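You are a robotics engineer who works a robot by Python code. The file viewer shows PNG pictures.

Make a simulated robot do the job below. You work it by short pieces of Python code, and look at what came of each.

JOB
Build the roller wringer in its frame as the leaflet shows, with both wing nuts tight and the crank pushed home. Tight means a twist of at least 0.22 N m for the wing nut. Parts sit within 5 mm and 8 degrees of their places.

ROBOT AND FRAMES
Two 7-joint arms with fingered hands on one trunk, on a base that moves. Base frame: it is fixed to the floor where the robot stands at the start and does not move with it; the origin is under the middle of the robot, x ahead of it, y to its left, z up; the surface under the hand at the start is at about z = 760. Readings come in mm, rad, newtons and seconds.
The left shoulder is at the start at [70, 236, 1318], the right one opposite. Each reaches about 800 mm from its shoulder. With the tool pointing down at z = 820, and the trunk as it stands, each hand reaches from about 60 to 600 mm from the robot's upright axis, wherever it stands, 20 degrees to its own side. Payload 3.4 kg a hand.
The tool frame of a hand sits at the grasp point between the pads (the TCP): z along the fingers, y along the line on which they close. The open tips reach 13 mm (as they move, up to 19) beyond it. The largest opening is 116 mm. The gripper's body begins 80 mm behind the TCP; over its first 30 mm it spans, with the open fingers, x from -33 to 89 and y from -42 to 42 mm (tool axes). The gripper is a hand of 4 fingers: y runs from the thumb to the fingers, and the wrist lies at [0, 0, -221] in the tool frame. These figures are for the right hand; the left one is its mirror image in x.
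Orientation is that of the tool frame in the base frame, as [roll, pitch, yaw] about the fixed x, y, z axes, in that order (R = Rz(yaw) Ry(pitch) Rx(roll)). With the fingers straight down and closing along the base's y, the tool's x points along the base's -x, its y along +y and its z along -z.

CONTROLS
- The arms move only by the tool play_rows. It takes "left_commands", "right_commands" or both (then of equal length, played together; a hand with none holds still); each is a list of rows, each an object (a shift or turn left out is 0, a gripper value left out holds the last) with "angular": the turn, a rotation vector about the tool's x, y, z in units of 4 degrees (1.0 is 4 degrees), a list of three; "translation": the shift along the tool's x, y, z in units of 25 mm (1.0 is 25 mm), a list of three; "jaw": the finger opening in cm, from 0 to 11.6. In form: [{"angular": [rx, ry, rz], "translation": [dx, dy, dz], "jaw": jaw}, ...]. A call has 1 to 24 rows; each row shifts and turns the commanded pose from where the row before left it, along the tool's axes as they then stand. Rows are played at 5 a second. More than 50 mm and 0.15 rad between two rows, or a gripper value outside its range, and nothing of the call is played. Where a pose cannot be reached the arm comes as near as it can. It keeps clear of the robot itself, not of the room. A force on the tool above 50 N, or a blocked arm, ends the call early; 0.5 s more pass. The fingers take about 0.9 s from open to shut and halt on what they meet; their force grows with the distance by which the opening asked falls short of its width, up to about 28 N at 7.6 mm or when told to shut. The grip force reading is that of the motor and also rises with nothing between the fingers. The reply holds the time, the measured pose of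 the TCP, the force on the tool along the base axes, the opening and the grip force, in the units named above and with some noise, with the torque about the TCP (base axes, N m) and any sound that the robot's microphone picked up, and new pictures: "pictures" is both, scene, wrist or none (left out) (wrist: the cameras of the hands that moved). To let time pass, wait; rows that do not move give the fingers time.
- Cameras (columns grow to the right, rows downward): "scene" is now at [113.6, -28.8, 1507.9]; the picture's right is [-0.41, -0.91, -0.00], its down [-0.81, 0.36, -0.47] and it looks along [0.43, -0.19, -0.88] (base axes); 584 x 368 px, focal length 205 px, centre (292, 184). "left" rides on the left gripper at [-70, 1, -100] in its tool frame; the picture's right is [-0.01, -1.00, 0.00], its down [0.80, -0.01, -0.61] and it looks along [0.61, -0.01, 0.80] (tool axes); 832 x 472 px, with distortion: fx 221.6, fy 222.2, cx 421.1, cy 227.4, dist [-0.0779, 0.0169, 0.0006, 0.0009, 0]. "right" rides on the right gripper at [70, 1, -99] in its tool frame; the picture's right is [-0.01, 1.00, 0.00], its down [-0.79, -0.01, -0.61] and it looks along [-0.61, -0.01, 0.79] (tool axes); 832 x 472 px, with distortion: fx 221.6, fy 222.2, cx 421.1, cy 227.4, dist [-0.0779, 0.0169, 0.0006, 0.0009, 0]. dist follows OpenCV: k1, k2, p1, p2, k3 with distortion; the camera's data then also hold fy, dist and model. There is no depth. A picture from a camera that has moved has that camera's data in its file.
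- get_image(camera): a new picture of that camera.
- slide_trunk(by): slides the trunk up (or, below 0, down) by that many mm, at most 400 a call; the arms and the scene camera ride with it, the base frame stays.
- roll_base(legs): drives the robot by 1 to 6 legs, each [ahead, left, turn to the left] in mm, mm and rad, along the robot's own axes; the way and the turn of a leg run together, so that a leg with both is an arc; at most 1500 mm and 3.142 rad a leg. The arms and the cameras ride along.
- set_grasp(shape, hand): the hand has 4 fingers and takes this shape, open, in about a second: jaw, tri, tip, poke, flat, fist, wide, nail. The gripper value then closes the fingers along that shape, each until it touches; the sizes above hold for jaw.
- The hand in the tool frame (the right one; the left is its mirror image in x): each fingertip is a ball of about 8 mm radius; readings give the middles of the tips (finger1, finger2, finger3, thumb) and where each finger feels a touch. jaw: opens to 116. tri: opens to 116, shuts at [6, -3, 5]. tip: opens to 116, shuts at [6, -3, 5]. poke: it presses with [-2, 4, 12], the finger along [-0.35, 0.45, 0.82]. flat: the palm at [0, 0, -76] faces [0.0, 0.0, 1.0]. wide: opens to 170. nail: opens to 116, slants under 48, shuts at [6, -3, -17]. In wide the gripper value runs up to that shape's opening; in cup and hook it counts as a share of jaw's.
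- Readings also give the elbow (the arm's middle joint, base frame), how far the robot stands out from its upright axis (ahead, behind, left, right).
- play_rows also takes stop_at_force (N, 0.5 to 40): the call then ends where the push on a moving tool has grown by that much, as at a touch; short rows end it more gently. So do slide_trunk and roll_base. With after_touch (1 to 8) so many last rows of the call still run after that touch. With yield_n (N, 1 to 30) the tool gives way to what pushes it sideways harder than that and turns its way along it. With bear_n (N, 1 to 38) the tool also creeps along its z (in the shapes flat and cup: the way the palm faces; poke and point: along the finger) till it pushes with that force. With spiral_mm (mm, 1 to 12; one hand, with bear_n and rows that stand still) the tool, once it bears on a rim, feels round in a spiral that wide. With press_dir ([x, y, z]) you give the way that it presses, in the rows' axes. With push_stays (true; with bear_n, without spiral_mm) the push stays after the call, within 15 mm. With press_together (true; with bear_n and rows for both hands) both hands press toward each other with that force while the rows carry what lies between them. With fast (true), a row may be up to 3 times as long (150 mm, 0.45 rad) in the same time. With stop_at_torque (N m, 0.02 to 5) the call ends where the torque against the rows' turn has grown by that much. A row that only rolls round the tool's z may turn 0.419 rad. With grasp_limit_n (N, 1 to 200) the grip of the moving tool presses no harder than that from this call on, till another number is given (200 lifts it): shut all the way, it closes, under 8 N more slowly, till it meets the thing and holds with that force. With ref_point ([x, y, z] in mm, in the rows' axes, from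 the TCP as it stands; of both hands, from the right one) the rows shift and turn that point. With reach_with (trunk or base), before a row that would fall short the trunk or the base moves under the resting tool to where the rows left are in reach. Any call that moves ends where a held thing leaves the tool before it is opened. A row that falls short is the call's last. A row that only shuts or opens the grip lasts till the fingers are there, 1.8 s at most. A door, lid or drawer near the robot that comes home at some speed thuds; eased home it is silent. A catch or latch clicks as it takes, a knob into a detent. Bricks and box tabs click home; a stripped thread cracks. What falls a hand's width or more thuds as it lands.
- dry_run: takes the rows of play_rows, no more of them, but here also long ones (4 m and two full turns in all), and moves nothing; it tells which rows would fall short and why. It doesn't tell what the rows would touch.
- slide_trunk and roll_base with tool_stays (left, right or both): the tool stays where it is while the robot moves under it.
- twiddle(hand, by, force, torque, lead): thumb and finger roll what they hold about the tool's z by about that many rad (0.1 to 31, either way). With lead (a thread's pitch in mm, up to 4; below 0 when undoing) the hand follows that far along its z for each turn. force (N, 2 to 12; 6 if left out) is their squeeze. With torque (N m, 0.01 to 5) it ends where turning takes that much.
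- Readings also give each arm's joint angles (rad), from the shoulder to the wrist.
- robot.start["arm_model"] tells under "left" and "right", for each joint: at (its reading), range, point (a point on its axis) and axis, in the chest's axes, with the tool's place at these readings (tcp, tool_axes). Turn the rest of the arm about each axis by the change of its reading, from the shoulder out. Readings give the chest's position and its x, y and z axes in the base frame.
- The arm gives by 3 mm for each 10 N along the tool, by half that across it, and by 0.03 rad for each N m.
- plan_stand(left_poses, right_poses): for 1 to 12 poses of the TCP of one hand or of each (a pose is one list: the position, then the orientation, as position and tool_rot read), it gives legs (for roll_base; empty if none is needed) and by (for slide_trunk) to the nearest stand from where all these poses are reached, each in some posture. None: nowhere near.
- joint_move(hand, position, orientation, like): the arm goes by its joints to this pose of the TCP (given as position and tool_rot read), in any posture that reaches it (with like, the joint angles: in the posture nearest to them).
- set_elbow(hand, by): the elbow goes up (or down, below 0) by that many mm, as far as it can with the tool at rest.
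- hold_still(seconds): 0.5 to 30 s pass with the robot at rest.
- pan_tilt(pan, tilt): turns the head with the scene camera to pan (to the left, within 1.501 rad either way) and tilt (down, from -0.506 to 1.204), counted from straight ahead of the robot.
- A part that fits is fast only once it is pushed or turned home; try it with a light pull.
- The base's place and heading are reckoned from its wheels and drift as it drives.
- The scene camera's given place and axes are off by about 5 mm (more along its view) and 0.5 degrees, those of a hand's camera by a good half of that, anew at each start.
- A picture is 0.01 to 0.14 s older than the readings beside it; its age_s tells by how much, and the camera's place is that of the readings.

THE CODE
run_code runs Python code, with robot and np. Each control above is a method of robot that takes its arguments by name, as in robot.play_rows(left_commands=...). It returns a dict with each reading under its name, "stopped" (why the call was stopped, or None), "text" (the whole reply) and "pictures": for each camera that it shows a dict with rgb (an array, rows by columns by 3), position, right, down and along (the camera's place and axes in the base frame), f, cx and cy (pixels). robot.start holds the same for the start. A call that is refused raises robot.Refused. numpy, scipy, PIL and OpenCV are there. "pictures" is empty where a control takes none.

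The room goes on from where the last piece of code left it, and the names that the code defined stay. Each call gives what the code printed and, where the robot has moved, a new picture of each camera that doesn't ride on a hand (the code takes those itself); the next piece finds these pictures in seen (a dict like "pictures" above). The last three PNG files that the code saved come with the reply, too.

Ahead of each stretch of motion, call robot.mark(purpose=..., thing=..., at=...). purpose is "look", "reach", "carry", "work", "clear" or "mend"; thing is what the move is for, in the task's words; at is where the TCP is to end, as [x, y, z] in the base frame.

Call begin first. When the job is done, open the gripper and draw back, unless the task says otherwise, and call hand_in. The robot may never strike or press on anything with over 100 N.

Request:
begin()

```text
The code runs in /workdir/runs/start0.
time: 0.0
left_position: [411.4, 16.3, 1145.1]
left_tool_rot: [3.14, 0.0, 3.141]
left_force: [-0.2, 0.5, -0.2]
left_moment: [-0.02, -0.03, -0.01]
left_opening: 115.7
left_grasp_force: 0.1
left_shape: jaw
left_fingertips: [[-18.9, 66.2, 5.2], [19.3, 65.9, 4.7], [19.2, -66.0, 6.0], [-19.9, -65.9, 5.5]]
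left_joint angles: [1.492, 0.363, -1.342, 1.794, -1.602, 1.784, -0.152]
left_elbow: [336.2, 306.8, 1303.2]
right_position: [330.1, -394.9, 1181.5]
right_tool_rot: [3.141, -0.001, 3.141]
right_force: [-0.2, -0.2, 0.6]
right_moment: [0.04, 0.0, 0.0]
right_opening: 116.1
right_grasp_force: 0.1
right_shape: jaw
right_fingertips: [[18.4, 66.4, 5.0], [-18.7, 66.6, 4.9], [-19.0, -65.9, 5.2], [18.7, -65.9, 4.9]]
right_joint angles: [0.457, 2.103, -0.396, 2.203, -1.115, 1.389, 1.936]
right_elbow: [37.1, -477.2, 1446.6]
trunk travel left (down, up): [-825.0, 115.0]
robot x, y, heading: [-0.2, -2.4, 0.001]
stands out: [507.0, 263.0, 365.0, 553.0]
chest position: [2.3, -1.7, 1319.2]
chest axes: [[1.0, 0.0, -0.0021], [0.0, 1.0, 0.0013], [0.0021, -0.0013, 1.0]]
head pan, tilt: [-0.417, 1.08]
at 0 s; pictures: scene
```

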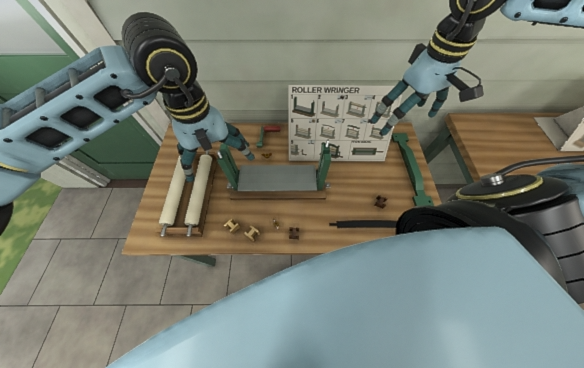

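```python
import numpy as np, cv2
from PIL import Image
print(robot.start.keys())
print(robot.start['arm_model'])
P={}
for c in ['scene','left','right']:
    r=robot.get_image(camera=c)
    print(r['text'])
    p=r['pictures'][c]; P[c]=p
    print({k:v for k,v in p.items() if k!='rgb'})
    im=Image.fromarray(p['rgb'])
    im.resize((im.width*2,im.height*2),Image.LANCZOS).save(f'{c}0.png')
```

```text
dict_keys(['stopped', 'text', 'time', 'left_position', 'left_tool_rot', 'left_force', 'left_moment', 'left_opening', 'left_grasp_force', 'left_shape', 'left_fingertips', 'left_joint angles', 'left_elbow', 'right_position', 'right_tool_rot', 'right_force', 'right_moment', 'right_opening', 'right_grasp_force', 'right_shape', 'right_fingertips', 'right_joint angles', 'right_elbow', 'trunk travel left (down, up)', 'robot x, y, heading', 'stands out', 'chest position', 'chest axes', 'head pan, tilt', 'pictures', 'arm_model'])
{'left': {'at': [1.49191, 0.36216, -1.34129, 1.79385, -1.60186, 1.7832, -0.15132], 'range': [[-1.15192, 2.96706], [-0.40143, 2.56563], [-2.56563, 2.56563], [0.03491, 2.51327], [-2.86234, 2.86234], [-2.00713, 2.00713], [-3.00197, 3.00197]], 'point': [[67.2, 170.9, 0.0], [67.2, 237.8, -0.1], [143.7, 266.8, -6.0], [332.6, 308.6, -14.0], [375.2, 218.9, 5.8], [405.4, 19.5, 49.7], [405.6, 19.4, -5.3]], 'axis': [[0.0, -1.0, 0.0013], [0.0768, 0.0013, 0.997], [-0.9323, -0.3543, 0.0722], [0.0056, -0.214, -0.9768], [-0.1463, 0.9662, -0.2125], [0.9886, 0.1507, 0.0045], [-0.0047, 0.0011, 1.0]], 'slides': [False, False, False, False, False, False, False], 'tcp': [406.4, 19.2, -171.7], 'tool_axes': [[-1.0, 0.0001, -0.0047], [0.0001, 1.0, -0.0011], [0.0047, -0.0011, -1.0]]}, 'right': {'at': [0.45763, 2.10382, -0.39532, 2.20191, -1.11561, 1.38893, 1.93487], 'range': [[-1.15192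, 2.96706], [-0.40143, 2.56563], [-2.56563, 2.56563], [0.03491, 2.51327], [-2.86234, 2.86234], [-2.00713, 2.00713], [-3.00197, 3.00197]], 'point': [[67.2, -167.5, 0.4], [67.2, -234.4, 0.5], [48.7, -305.0, 38.0], [33.5, -475.4, 128.6], [134.1, -464.7, 123.7], [323.9, -392.5, 86.9], [324.0, -392.5, 31.9]], 'axis': [[0.0, -1.0, 0.0013], [-0.8962, -0.0006, -0.4437], [-0.2254, -0.8607, 0.4564], [-0.0075, 0.47, 0.8826], [0.9196, 0.3499, -0.1785], [-0.3561, 0.9345, -0.0025], [0.003, -0.0015, -1.0]], 'slides': [False, False, False, False, False, False, False], 'tcp': [324.6, -392.8, -134.6], 'tool_axes': [[-1.0, 0.0, -0.003], [0.0, 1.0, -0.0015], [0.003, -0.0015, -1.0]]}}
taken
{'position': array([ 113.6,  -28.8, 1507.9]), 'right': array([-4.059e-01, -9.139e-01, -3.000e-04]), 'down': array([-0.807 ,  0.3585, -0.4692]), 'along': array([ 0.4289, -0.1902, -0.8831]), 'f': 204.6, 'cx': 292.0, 'cy': 184.0, 'age_s': 0.038}
taken
{'position': array([ 480.8,   17.4, 1244.2]), 'right': array([ 9.e-03, -1.e+00,  2.e-04]), 'down': array([-0.7955, -0.007 ,  0.6059]), 'along': array([-0.6059, -0.0057, -0.7955]), 'f': 221.6, 'cx': 421.1, 'cy': 227.4, 'fy': 222.2, 'dist': array([-0.0779,  0.0169,  0.0006,  0.0009,  0.    ]), 'model': 'radial', 'age_s': 0.045}
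taken
{'position': array([ 261.4, -394.2, 1281.5]), 'right': array([ 7.1e-03,  1.0e+00, -1.0e-04]), 'down': array([ 0.7954, -0.0056,  0.6059]), 'along': array([ 0.6059, -0.0044, -0.7955]), 'f': 221.6, 'cx': 421.1, 'cy': 227.4, 'fy': 222.2, 'dist': array([-0.0779,  0.0169,  0.0006,  0.0009,  0.    ]), 'model': 'radial', 'age_s': 0.014}
at 0 s; pictures: scene0.png, left0.png, right0.png
```

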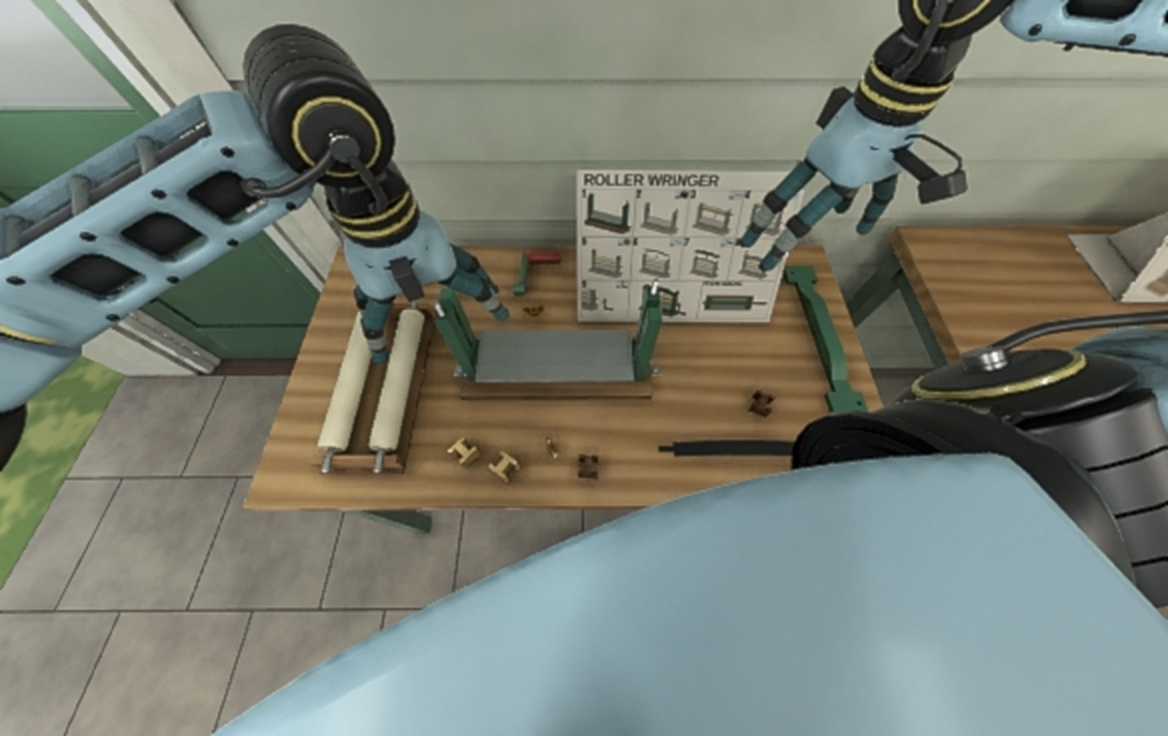

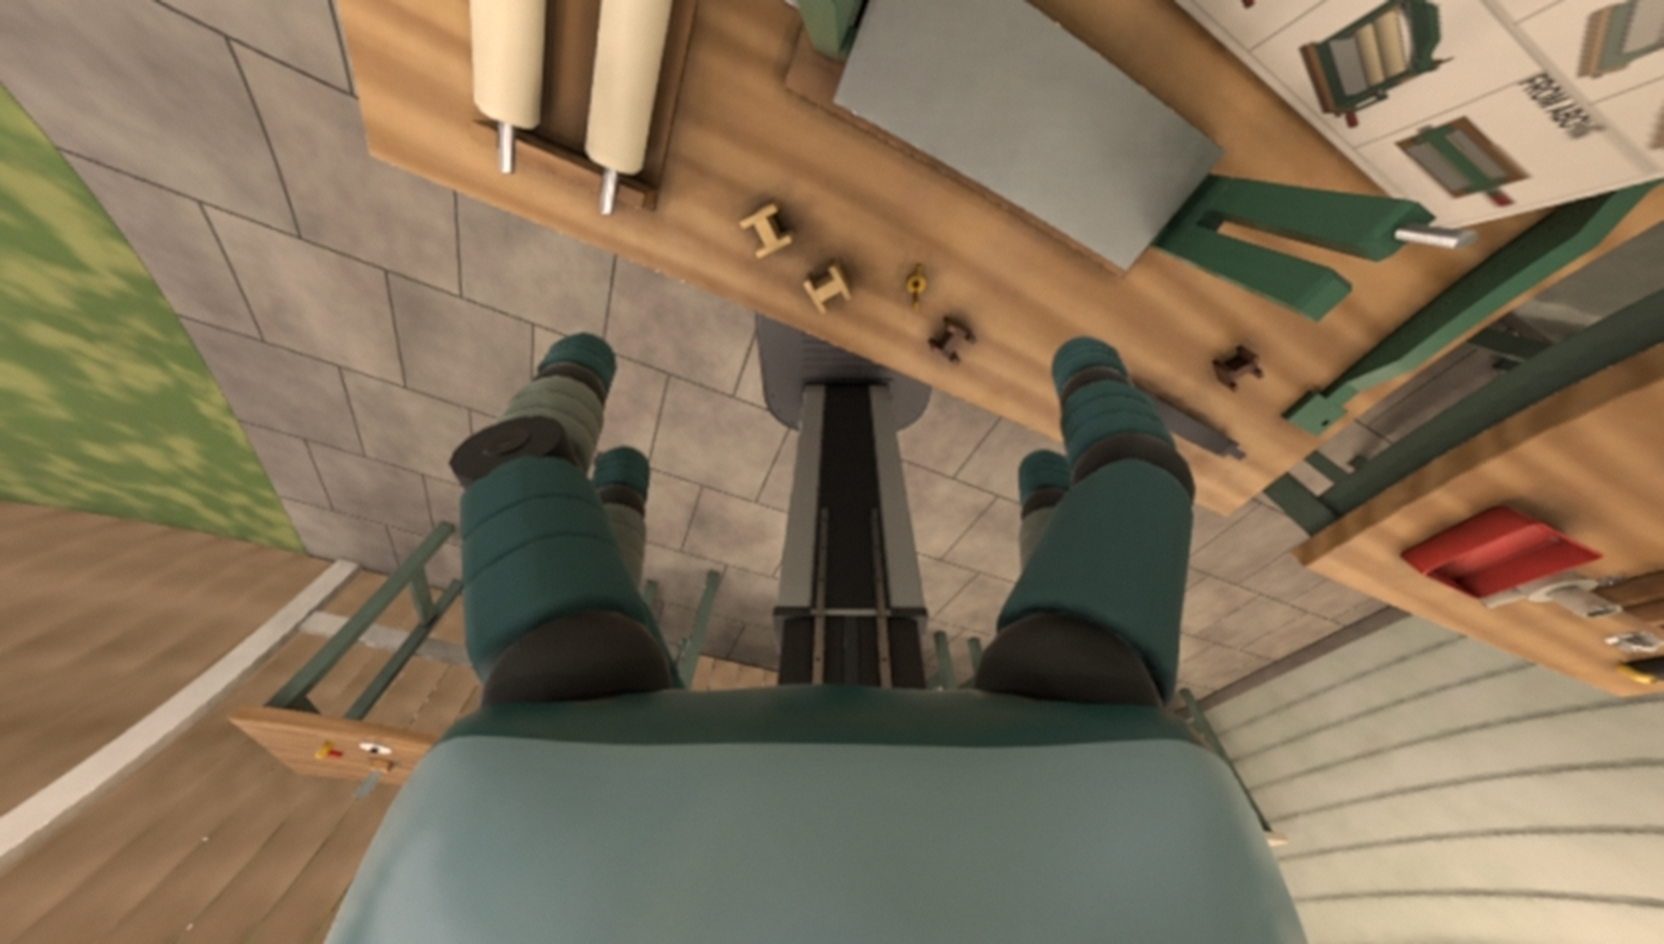

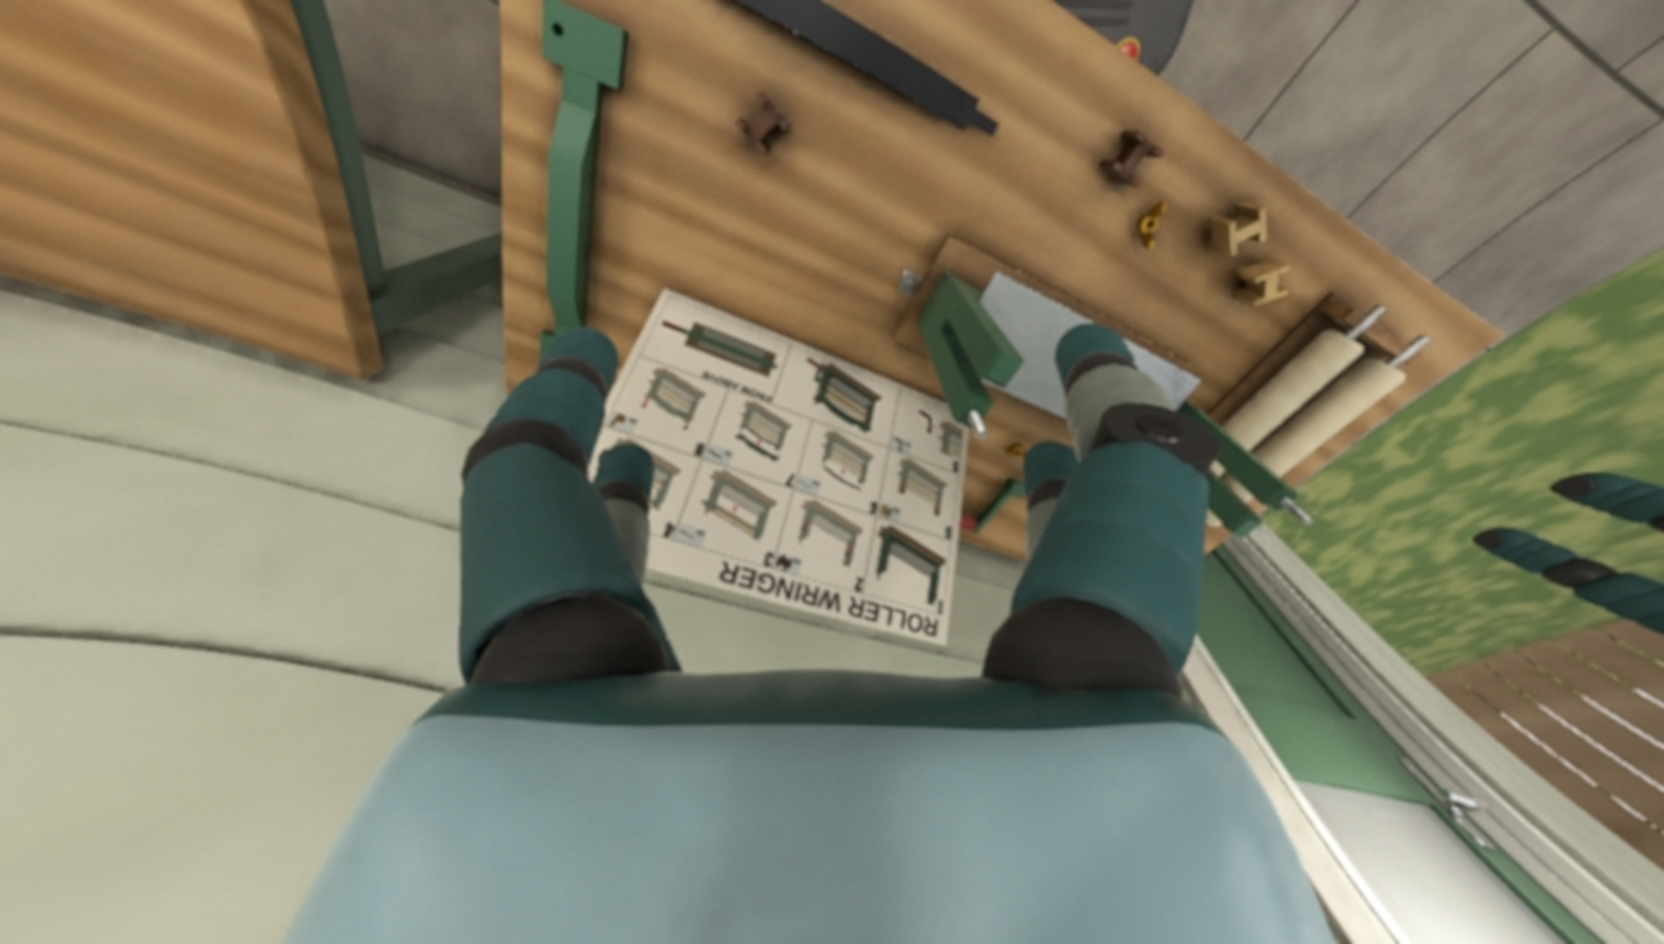

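```python
from scipy.spatial.transform import Rotation as Rot
def avg(c,n=8):
    a=[];
    for i in range(n):
        p=robot.get_image(camera=c)['pictures'][c]; a.append(p['rgb'].astype(np.float32))
    p=dict(p); p['rgb']=np.clip(np.mean(a,0),0,255).astype(np.uint8); p['f32']=np.mean(a,0)
    return p
def Rc(p): 
    M=np.array([p['right'],p['down'],p['along']],float).T
    U,S,Vt=np.linalg.svd(M); return U@Vt
def Kd(p):
    K=np.array([[p['f'],0,p['cx']],[0,p.get('fy',p['f']),p['cy']],[0,0,1.]])
    return K,np.array(p.get('dist',np.zeros(5)),float)
def ray(p,uv):
    K,d=Kd(p)
    x=cv2.undistortPointsIter(np.array([[uv]],float),K,d,None,None,(cv2.TERM_CRITERIA_COUNT|cv2.TERM_CRITERIA_EPS,100,1e-9))[0,0]
    v=Rc(p)@np.array([x[0],x[1],1.]); return v/np.linalg.norm(v)
def onz(p,uv,z):
    v=ray(p,uv); o=np.array(p['position'],float); return o+v*(z-o[2])/v[2]
def proj(p,X):
    X=np.atleast_2d(np.array(X,float)); K,d=Kd(p)
    Y=(X-np.array(p['position']))@Rc(p)
    x=Y[:,0]/Y[:,2]; y=Y[:,1]/Y[:,2]; r2=x*x+y*y
    k=1+d[0]*r2+d[1]*r2*r2+d[4]*r2**3
    xd=x*k+2*d[2]*x*y+d[3]*(r2+2*x*x); yd=y*k+d[2]*(r2+2*y*y)+2*d[3]*x*y
    return np.stack([K[0,0]*xd+K[0,2],K[1,1]*yd+K[1,2]],1)
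def tri(obs):
    A=np.zeros((3,3));b=np.zeros(3)
    for p,uv in obs:
        v=ray(p,uv);M=np.eye(3)-np.outer(v,v);A+=M;b+=M@np.array(p['position'])
    X=np.linalg.solve(A,b)
    return X,[np.round(proj(p,X)[0]-np.array(uv),1) for p,uv in obs]
def crop(p,box,s,name,rot=0,grid=0):
    im=Image.fromarray(p['rgb']).crop(box); im=im.resize((im.width*s,im.height*s),Image.BICUBIC)
    if grid:
        a=np.array(im)
        for u in range((box[0]//grid+1)*grid,box[2],grid):
            x=int((u-box[0]+.5)*s); cv2.line(a,(x,0),(x,8),(255,255,0),1); cv2.putText(a,str(u),(x-12,22),0,.4,(255,255,0),1)
            for v in range((box[1]//grid+1)*grid,box[3],grid):
                y=int((v-box[1]+.5)*s); cv2.circle(a,(x,y),1,(0,255,255),-1)
        for v in range((box[1]//grid+1)*grid,box[3],grid):
            y=int((v-box[1]+.5)*s); cv2.line(a,(0,y),(8,y),(255,255,0),1); cv2.putText(a,str(v),(10,y+4),0,.4,(255,255,0),1)
        im=Image.fromarray(a)
    if rot: im=im.rotate(rot,expand=True)
    im.save(name)
P={c:avg(c) for c in ['scene','left','right']}
P0=P
crop(P['scene'],(280,78,400,168),10,'a.png')
crop(P['right'],(285,135,495,330),6,'b.png',180)
crop(P['scene'],(115,110,445,260),5,'c.png',grid=20)
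for uv in [(122,253),(300,253),(167,123),(412,123),(230,198),(325,198)]:
    print(uv,onz(P['scene'],uv,760).round(0))
```

```text
(122, 253) [468. 467. 760.]
(300, 253) [ 215. -104.  760.]
(167, 123) [1037.  234.  760.]
(412, 123) [ 548. -867.  760.]
(230, 198) [520.  62. 760.]
(325, 198) [ 365. -285.  760.]
at 0 s; pictures: a.png, b.png, c.png
```

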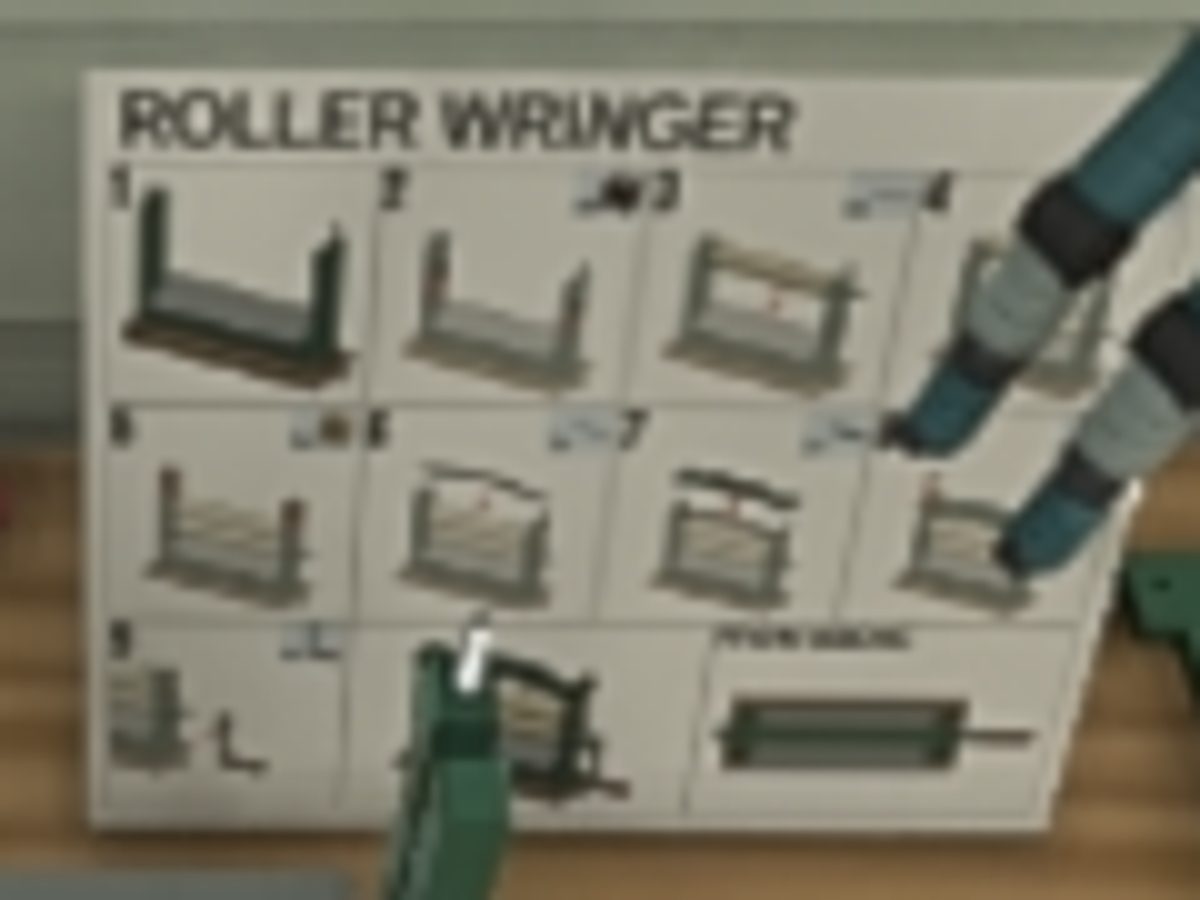

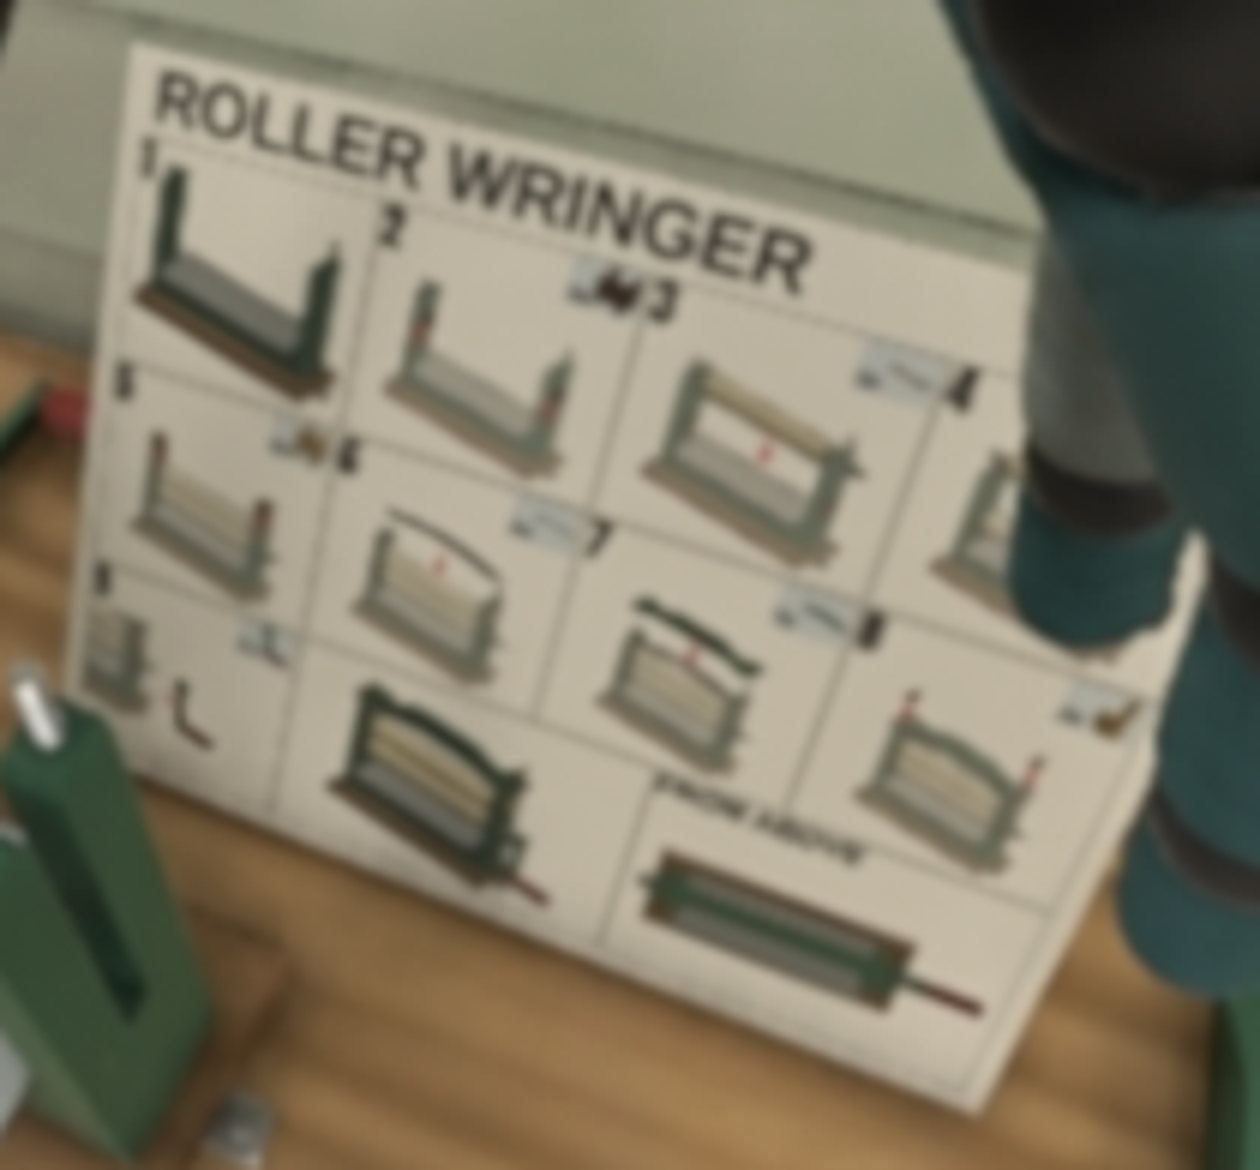

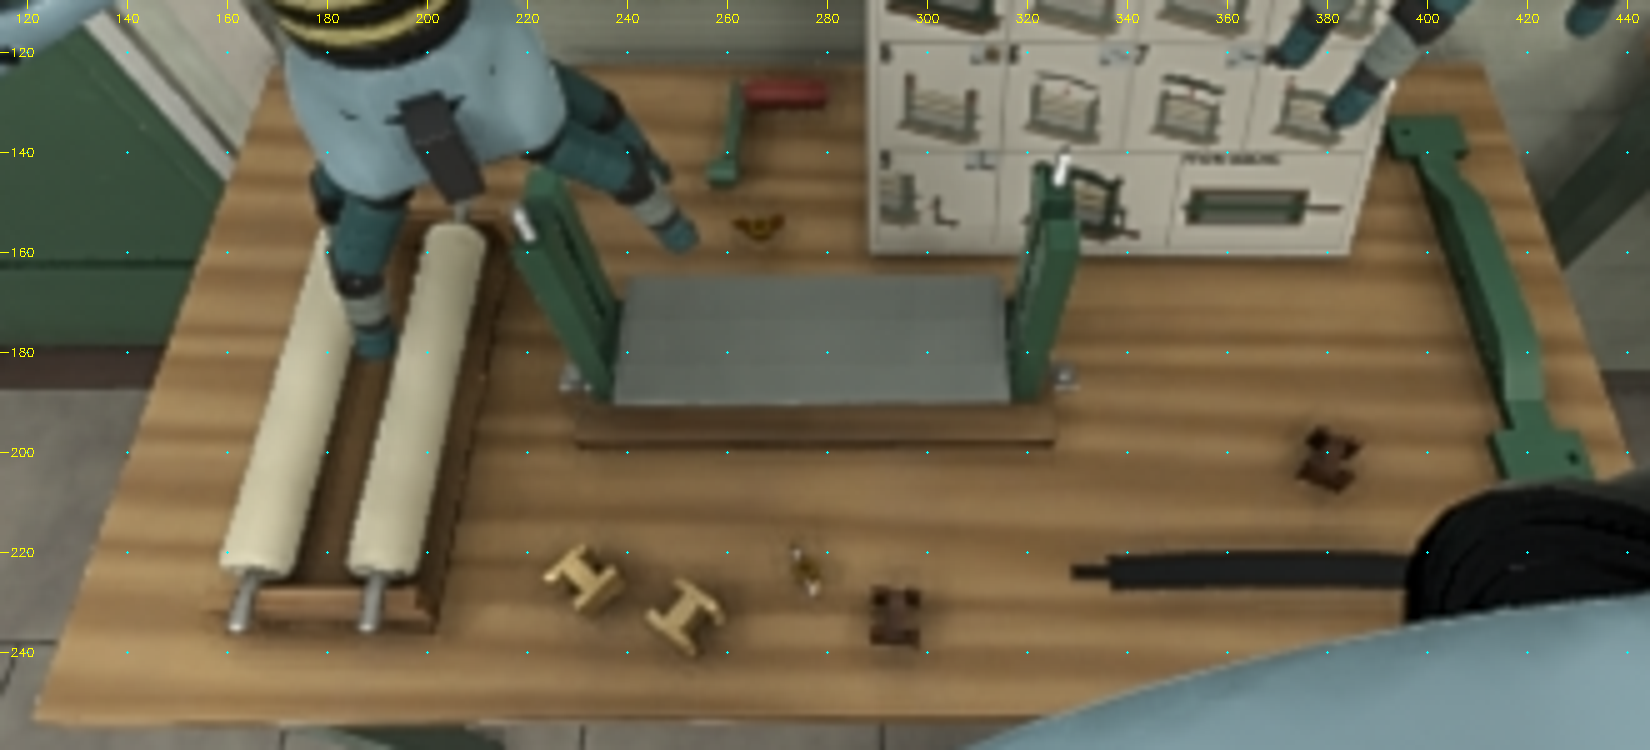

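```python
TH=np.arctan2(-0.1902,0.4289)
def Rz(a): return Rot.from_euler('z',a).as_matrix()
RT=Rz(TH)
def toT(X): return np.array(X,float)@RT
def toB(X): return np.array(X,float)@RT.T
def ortho(p,x0,x1,y0,y1,z,s=1.0,name=None,grid=50):
    # T frame: x ahead (up in picture), y left
    xs=x1-np.arange(int((x1-x0)*s))/s; ys=y1-np.arange(int((y1-y0)*s))/s
    Xg,Yg=np.meshgrid(xs,ys,indexing='ij')
    pts=toB(np.stack([Xg.ravel(),Yg.ravel(),np.full(Xg.size,z)],1))
    uv=proj(p,pts).astype(np.float32)
    dep=(pts-np.array(p['position']))@Rc(p)[:,2]; uv[dep<=1]=-10
    a=cv2.remap(p['rgb'],uv[:,0].reshape(Xg.shape),uv[:,1].reshape(Xg.shape),cv2.INTER_CUBIC)
    if grid:
        for x in range(int(np.ceil(x0/grid)*grid),int(x1),grid):
            r=int((x1-x)*s); cv2.putText(a,str(x),(2,r+4),0,.4,(255,255,0),1)
            for y in range(int(np.ceil(y0/grid)*grid),int(y1),grid):
                cv2.circle(a,(int((y1-y)*s),r),1,(0,255,255),-1)
        for y in range(int(np.ceil(y0/grid)*grid),int(y1),grid):
            cv2.putText(a,str(y),(int((y1-y)*s)-12,12),0,.4,(255,255,0),1)
    if name: Image.fromarray(a).save(name)
    return a
for c,n in zip(['scene','left','right'],'abc'):
    ortho(P[c],200,900,-650,650,760,1.3,n+'.png')
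    print(c,toT(P[c]['position']))
```

```text
scene [ 115.52203931   19.72456422 1507.9       ]
left [ 432.46729421  210.81612708 1244.2       ]
right [ 398.76106096 -254.38792475 1281.5       ]
at 0 s; pictures: a.png, b.png, c.png
```

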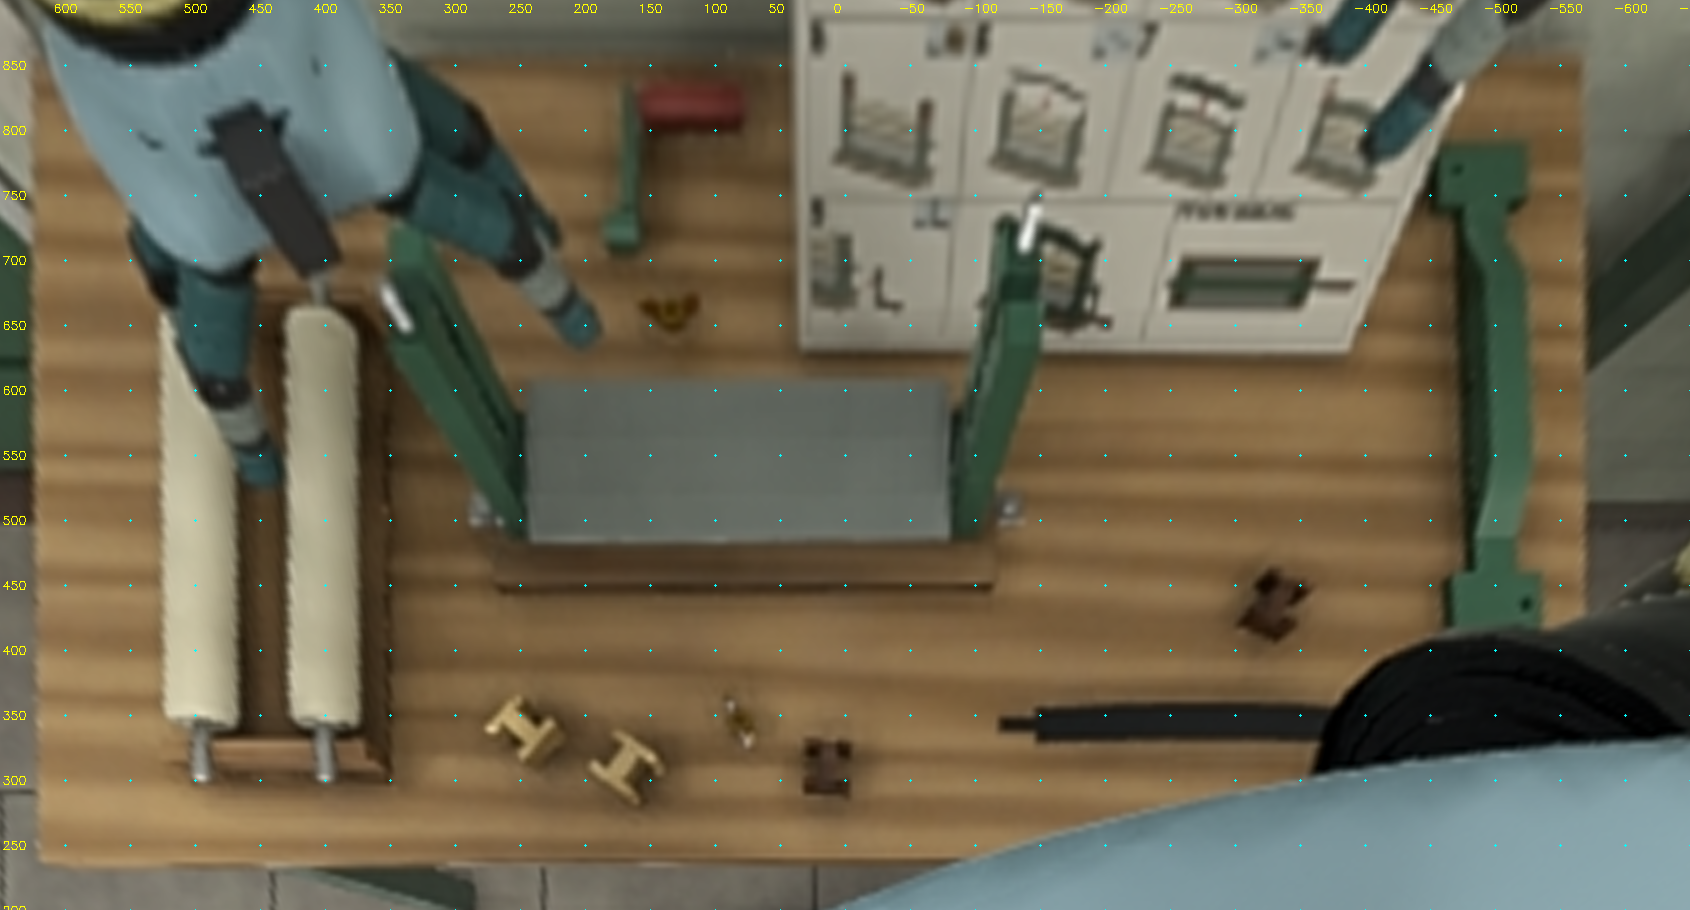

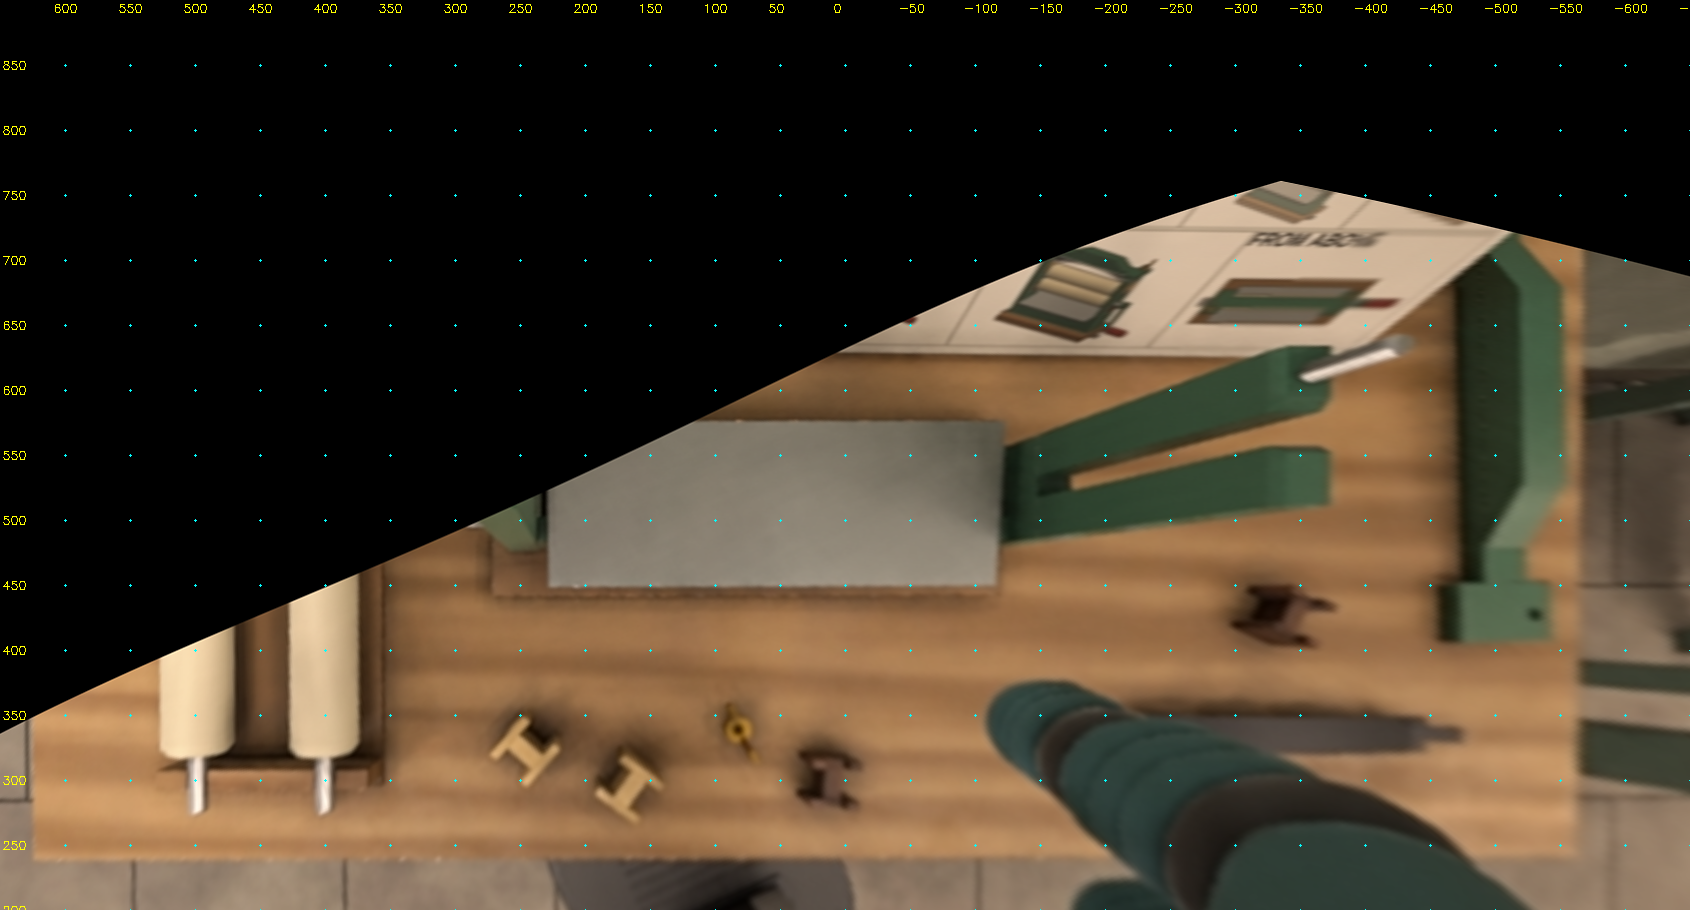

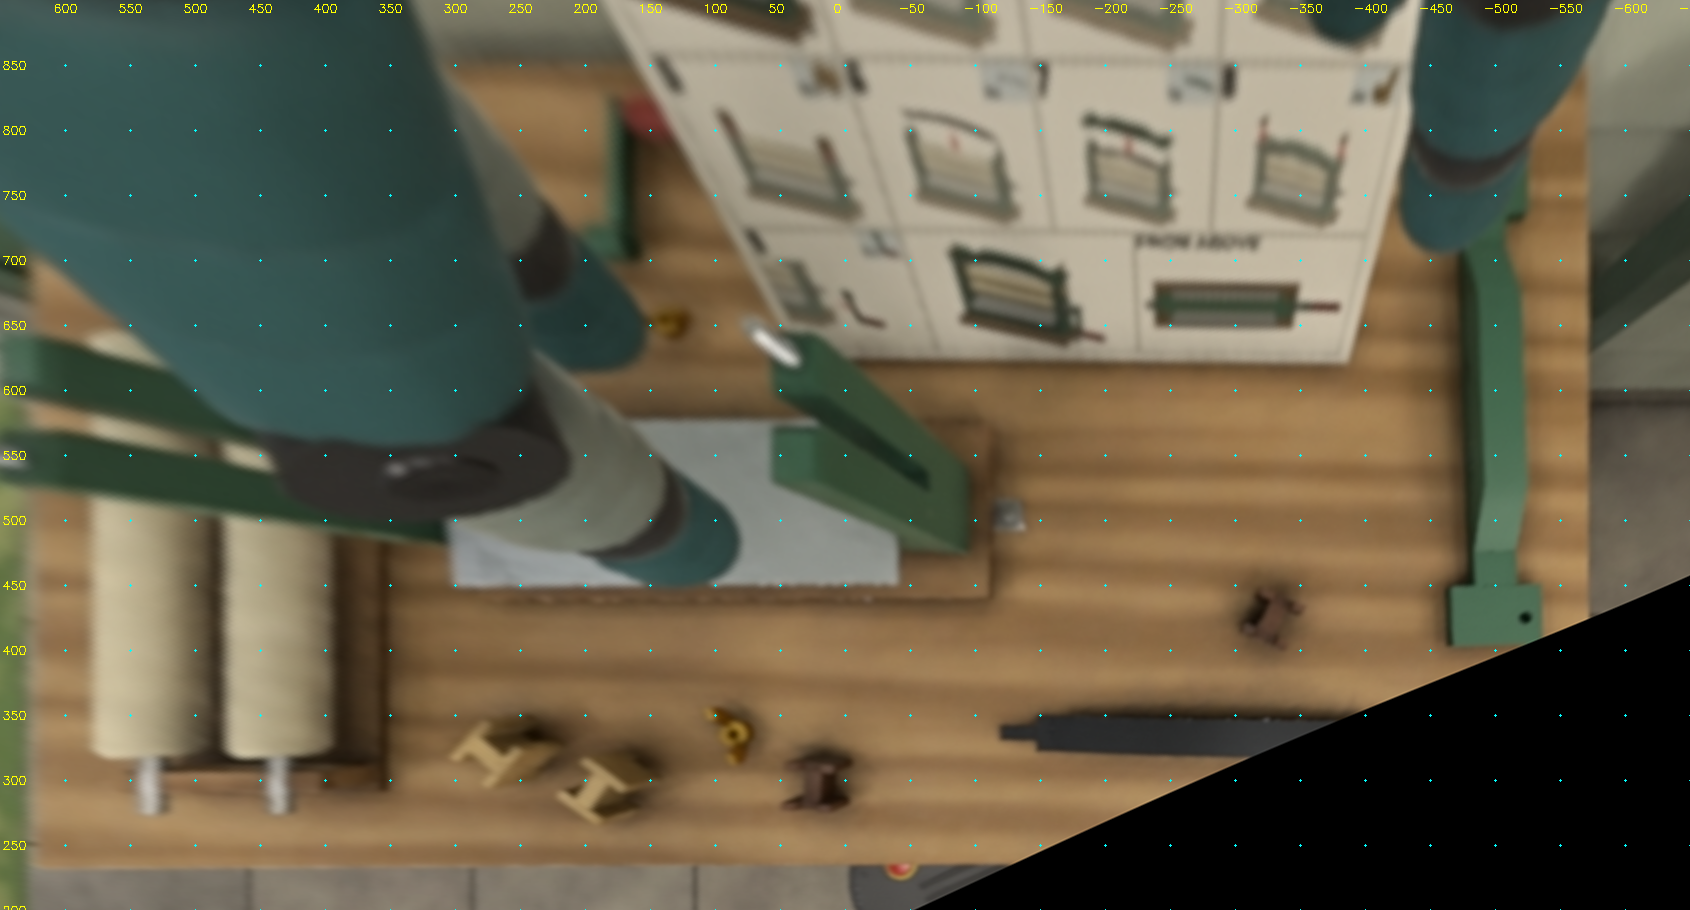

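```python
crop(P['left'],(560,60,760,230),7,'a.png',grid=10)
crop(P['right'],(430,40,730,280),5,'b.png',grid=10)
crop(P['left'],(220,40,500,200),6,'c.png',grid=10)
```

```text
at 0 s; pictures: a.png, b.png, c.png
```

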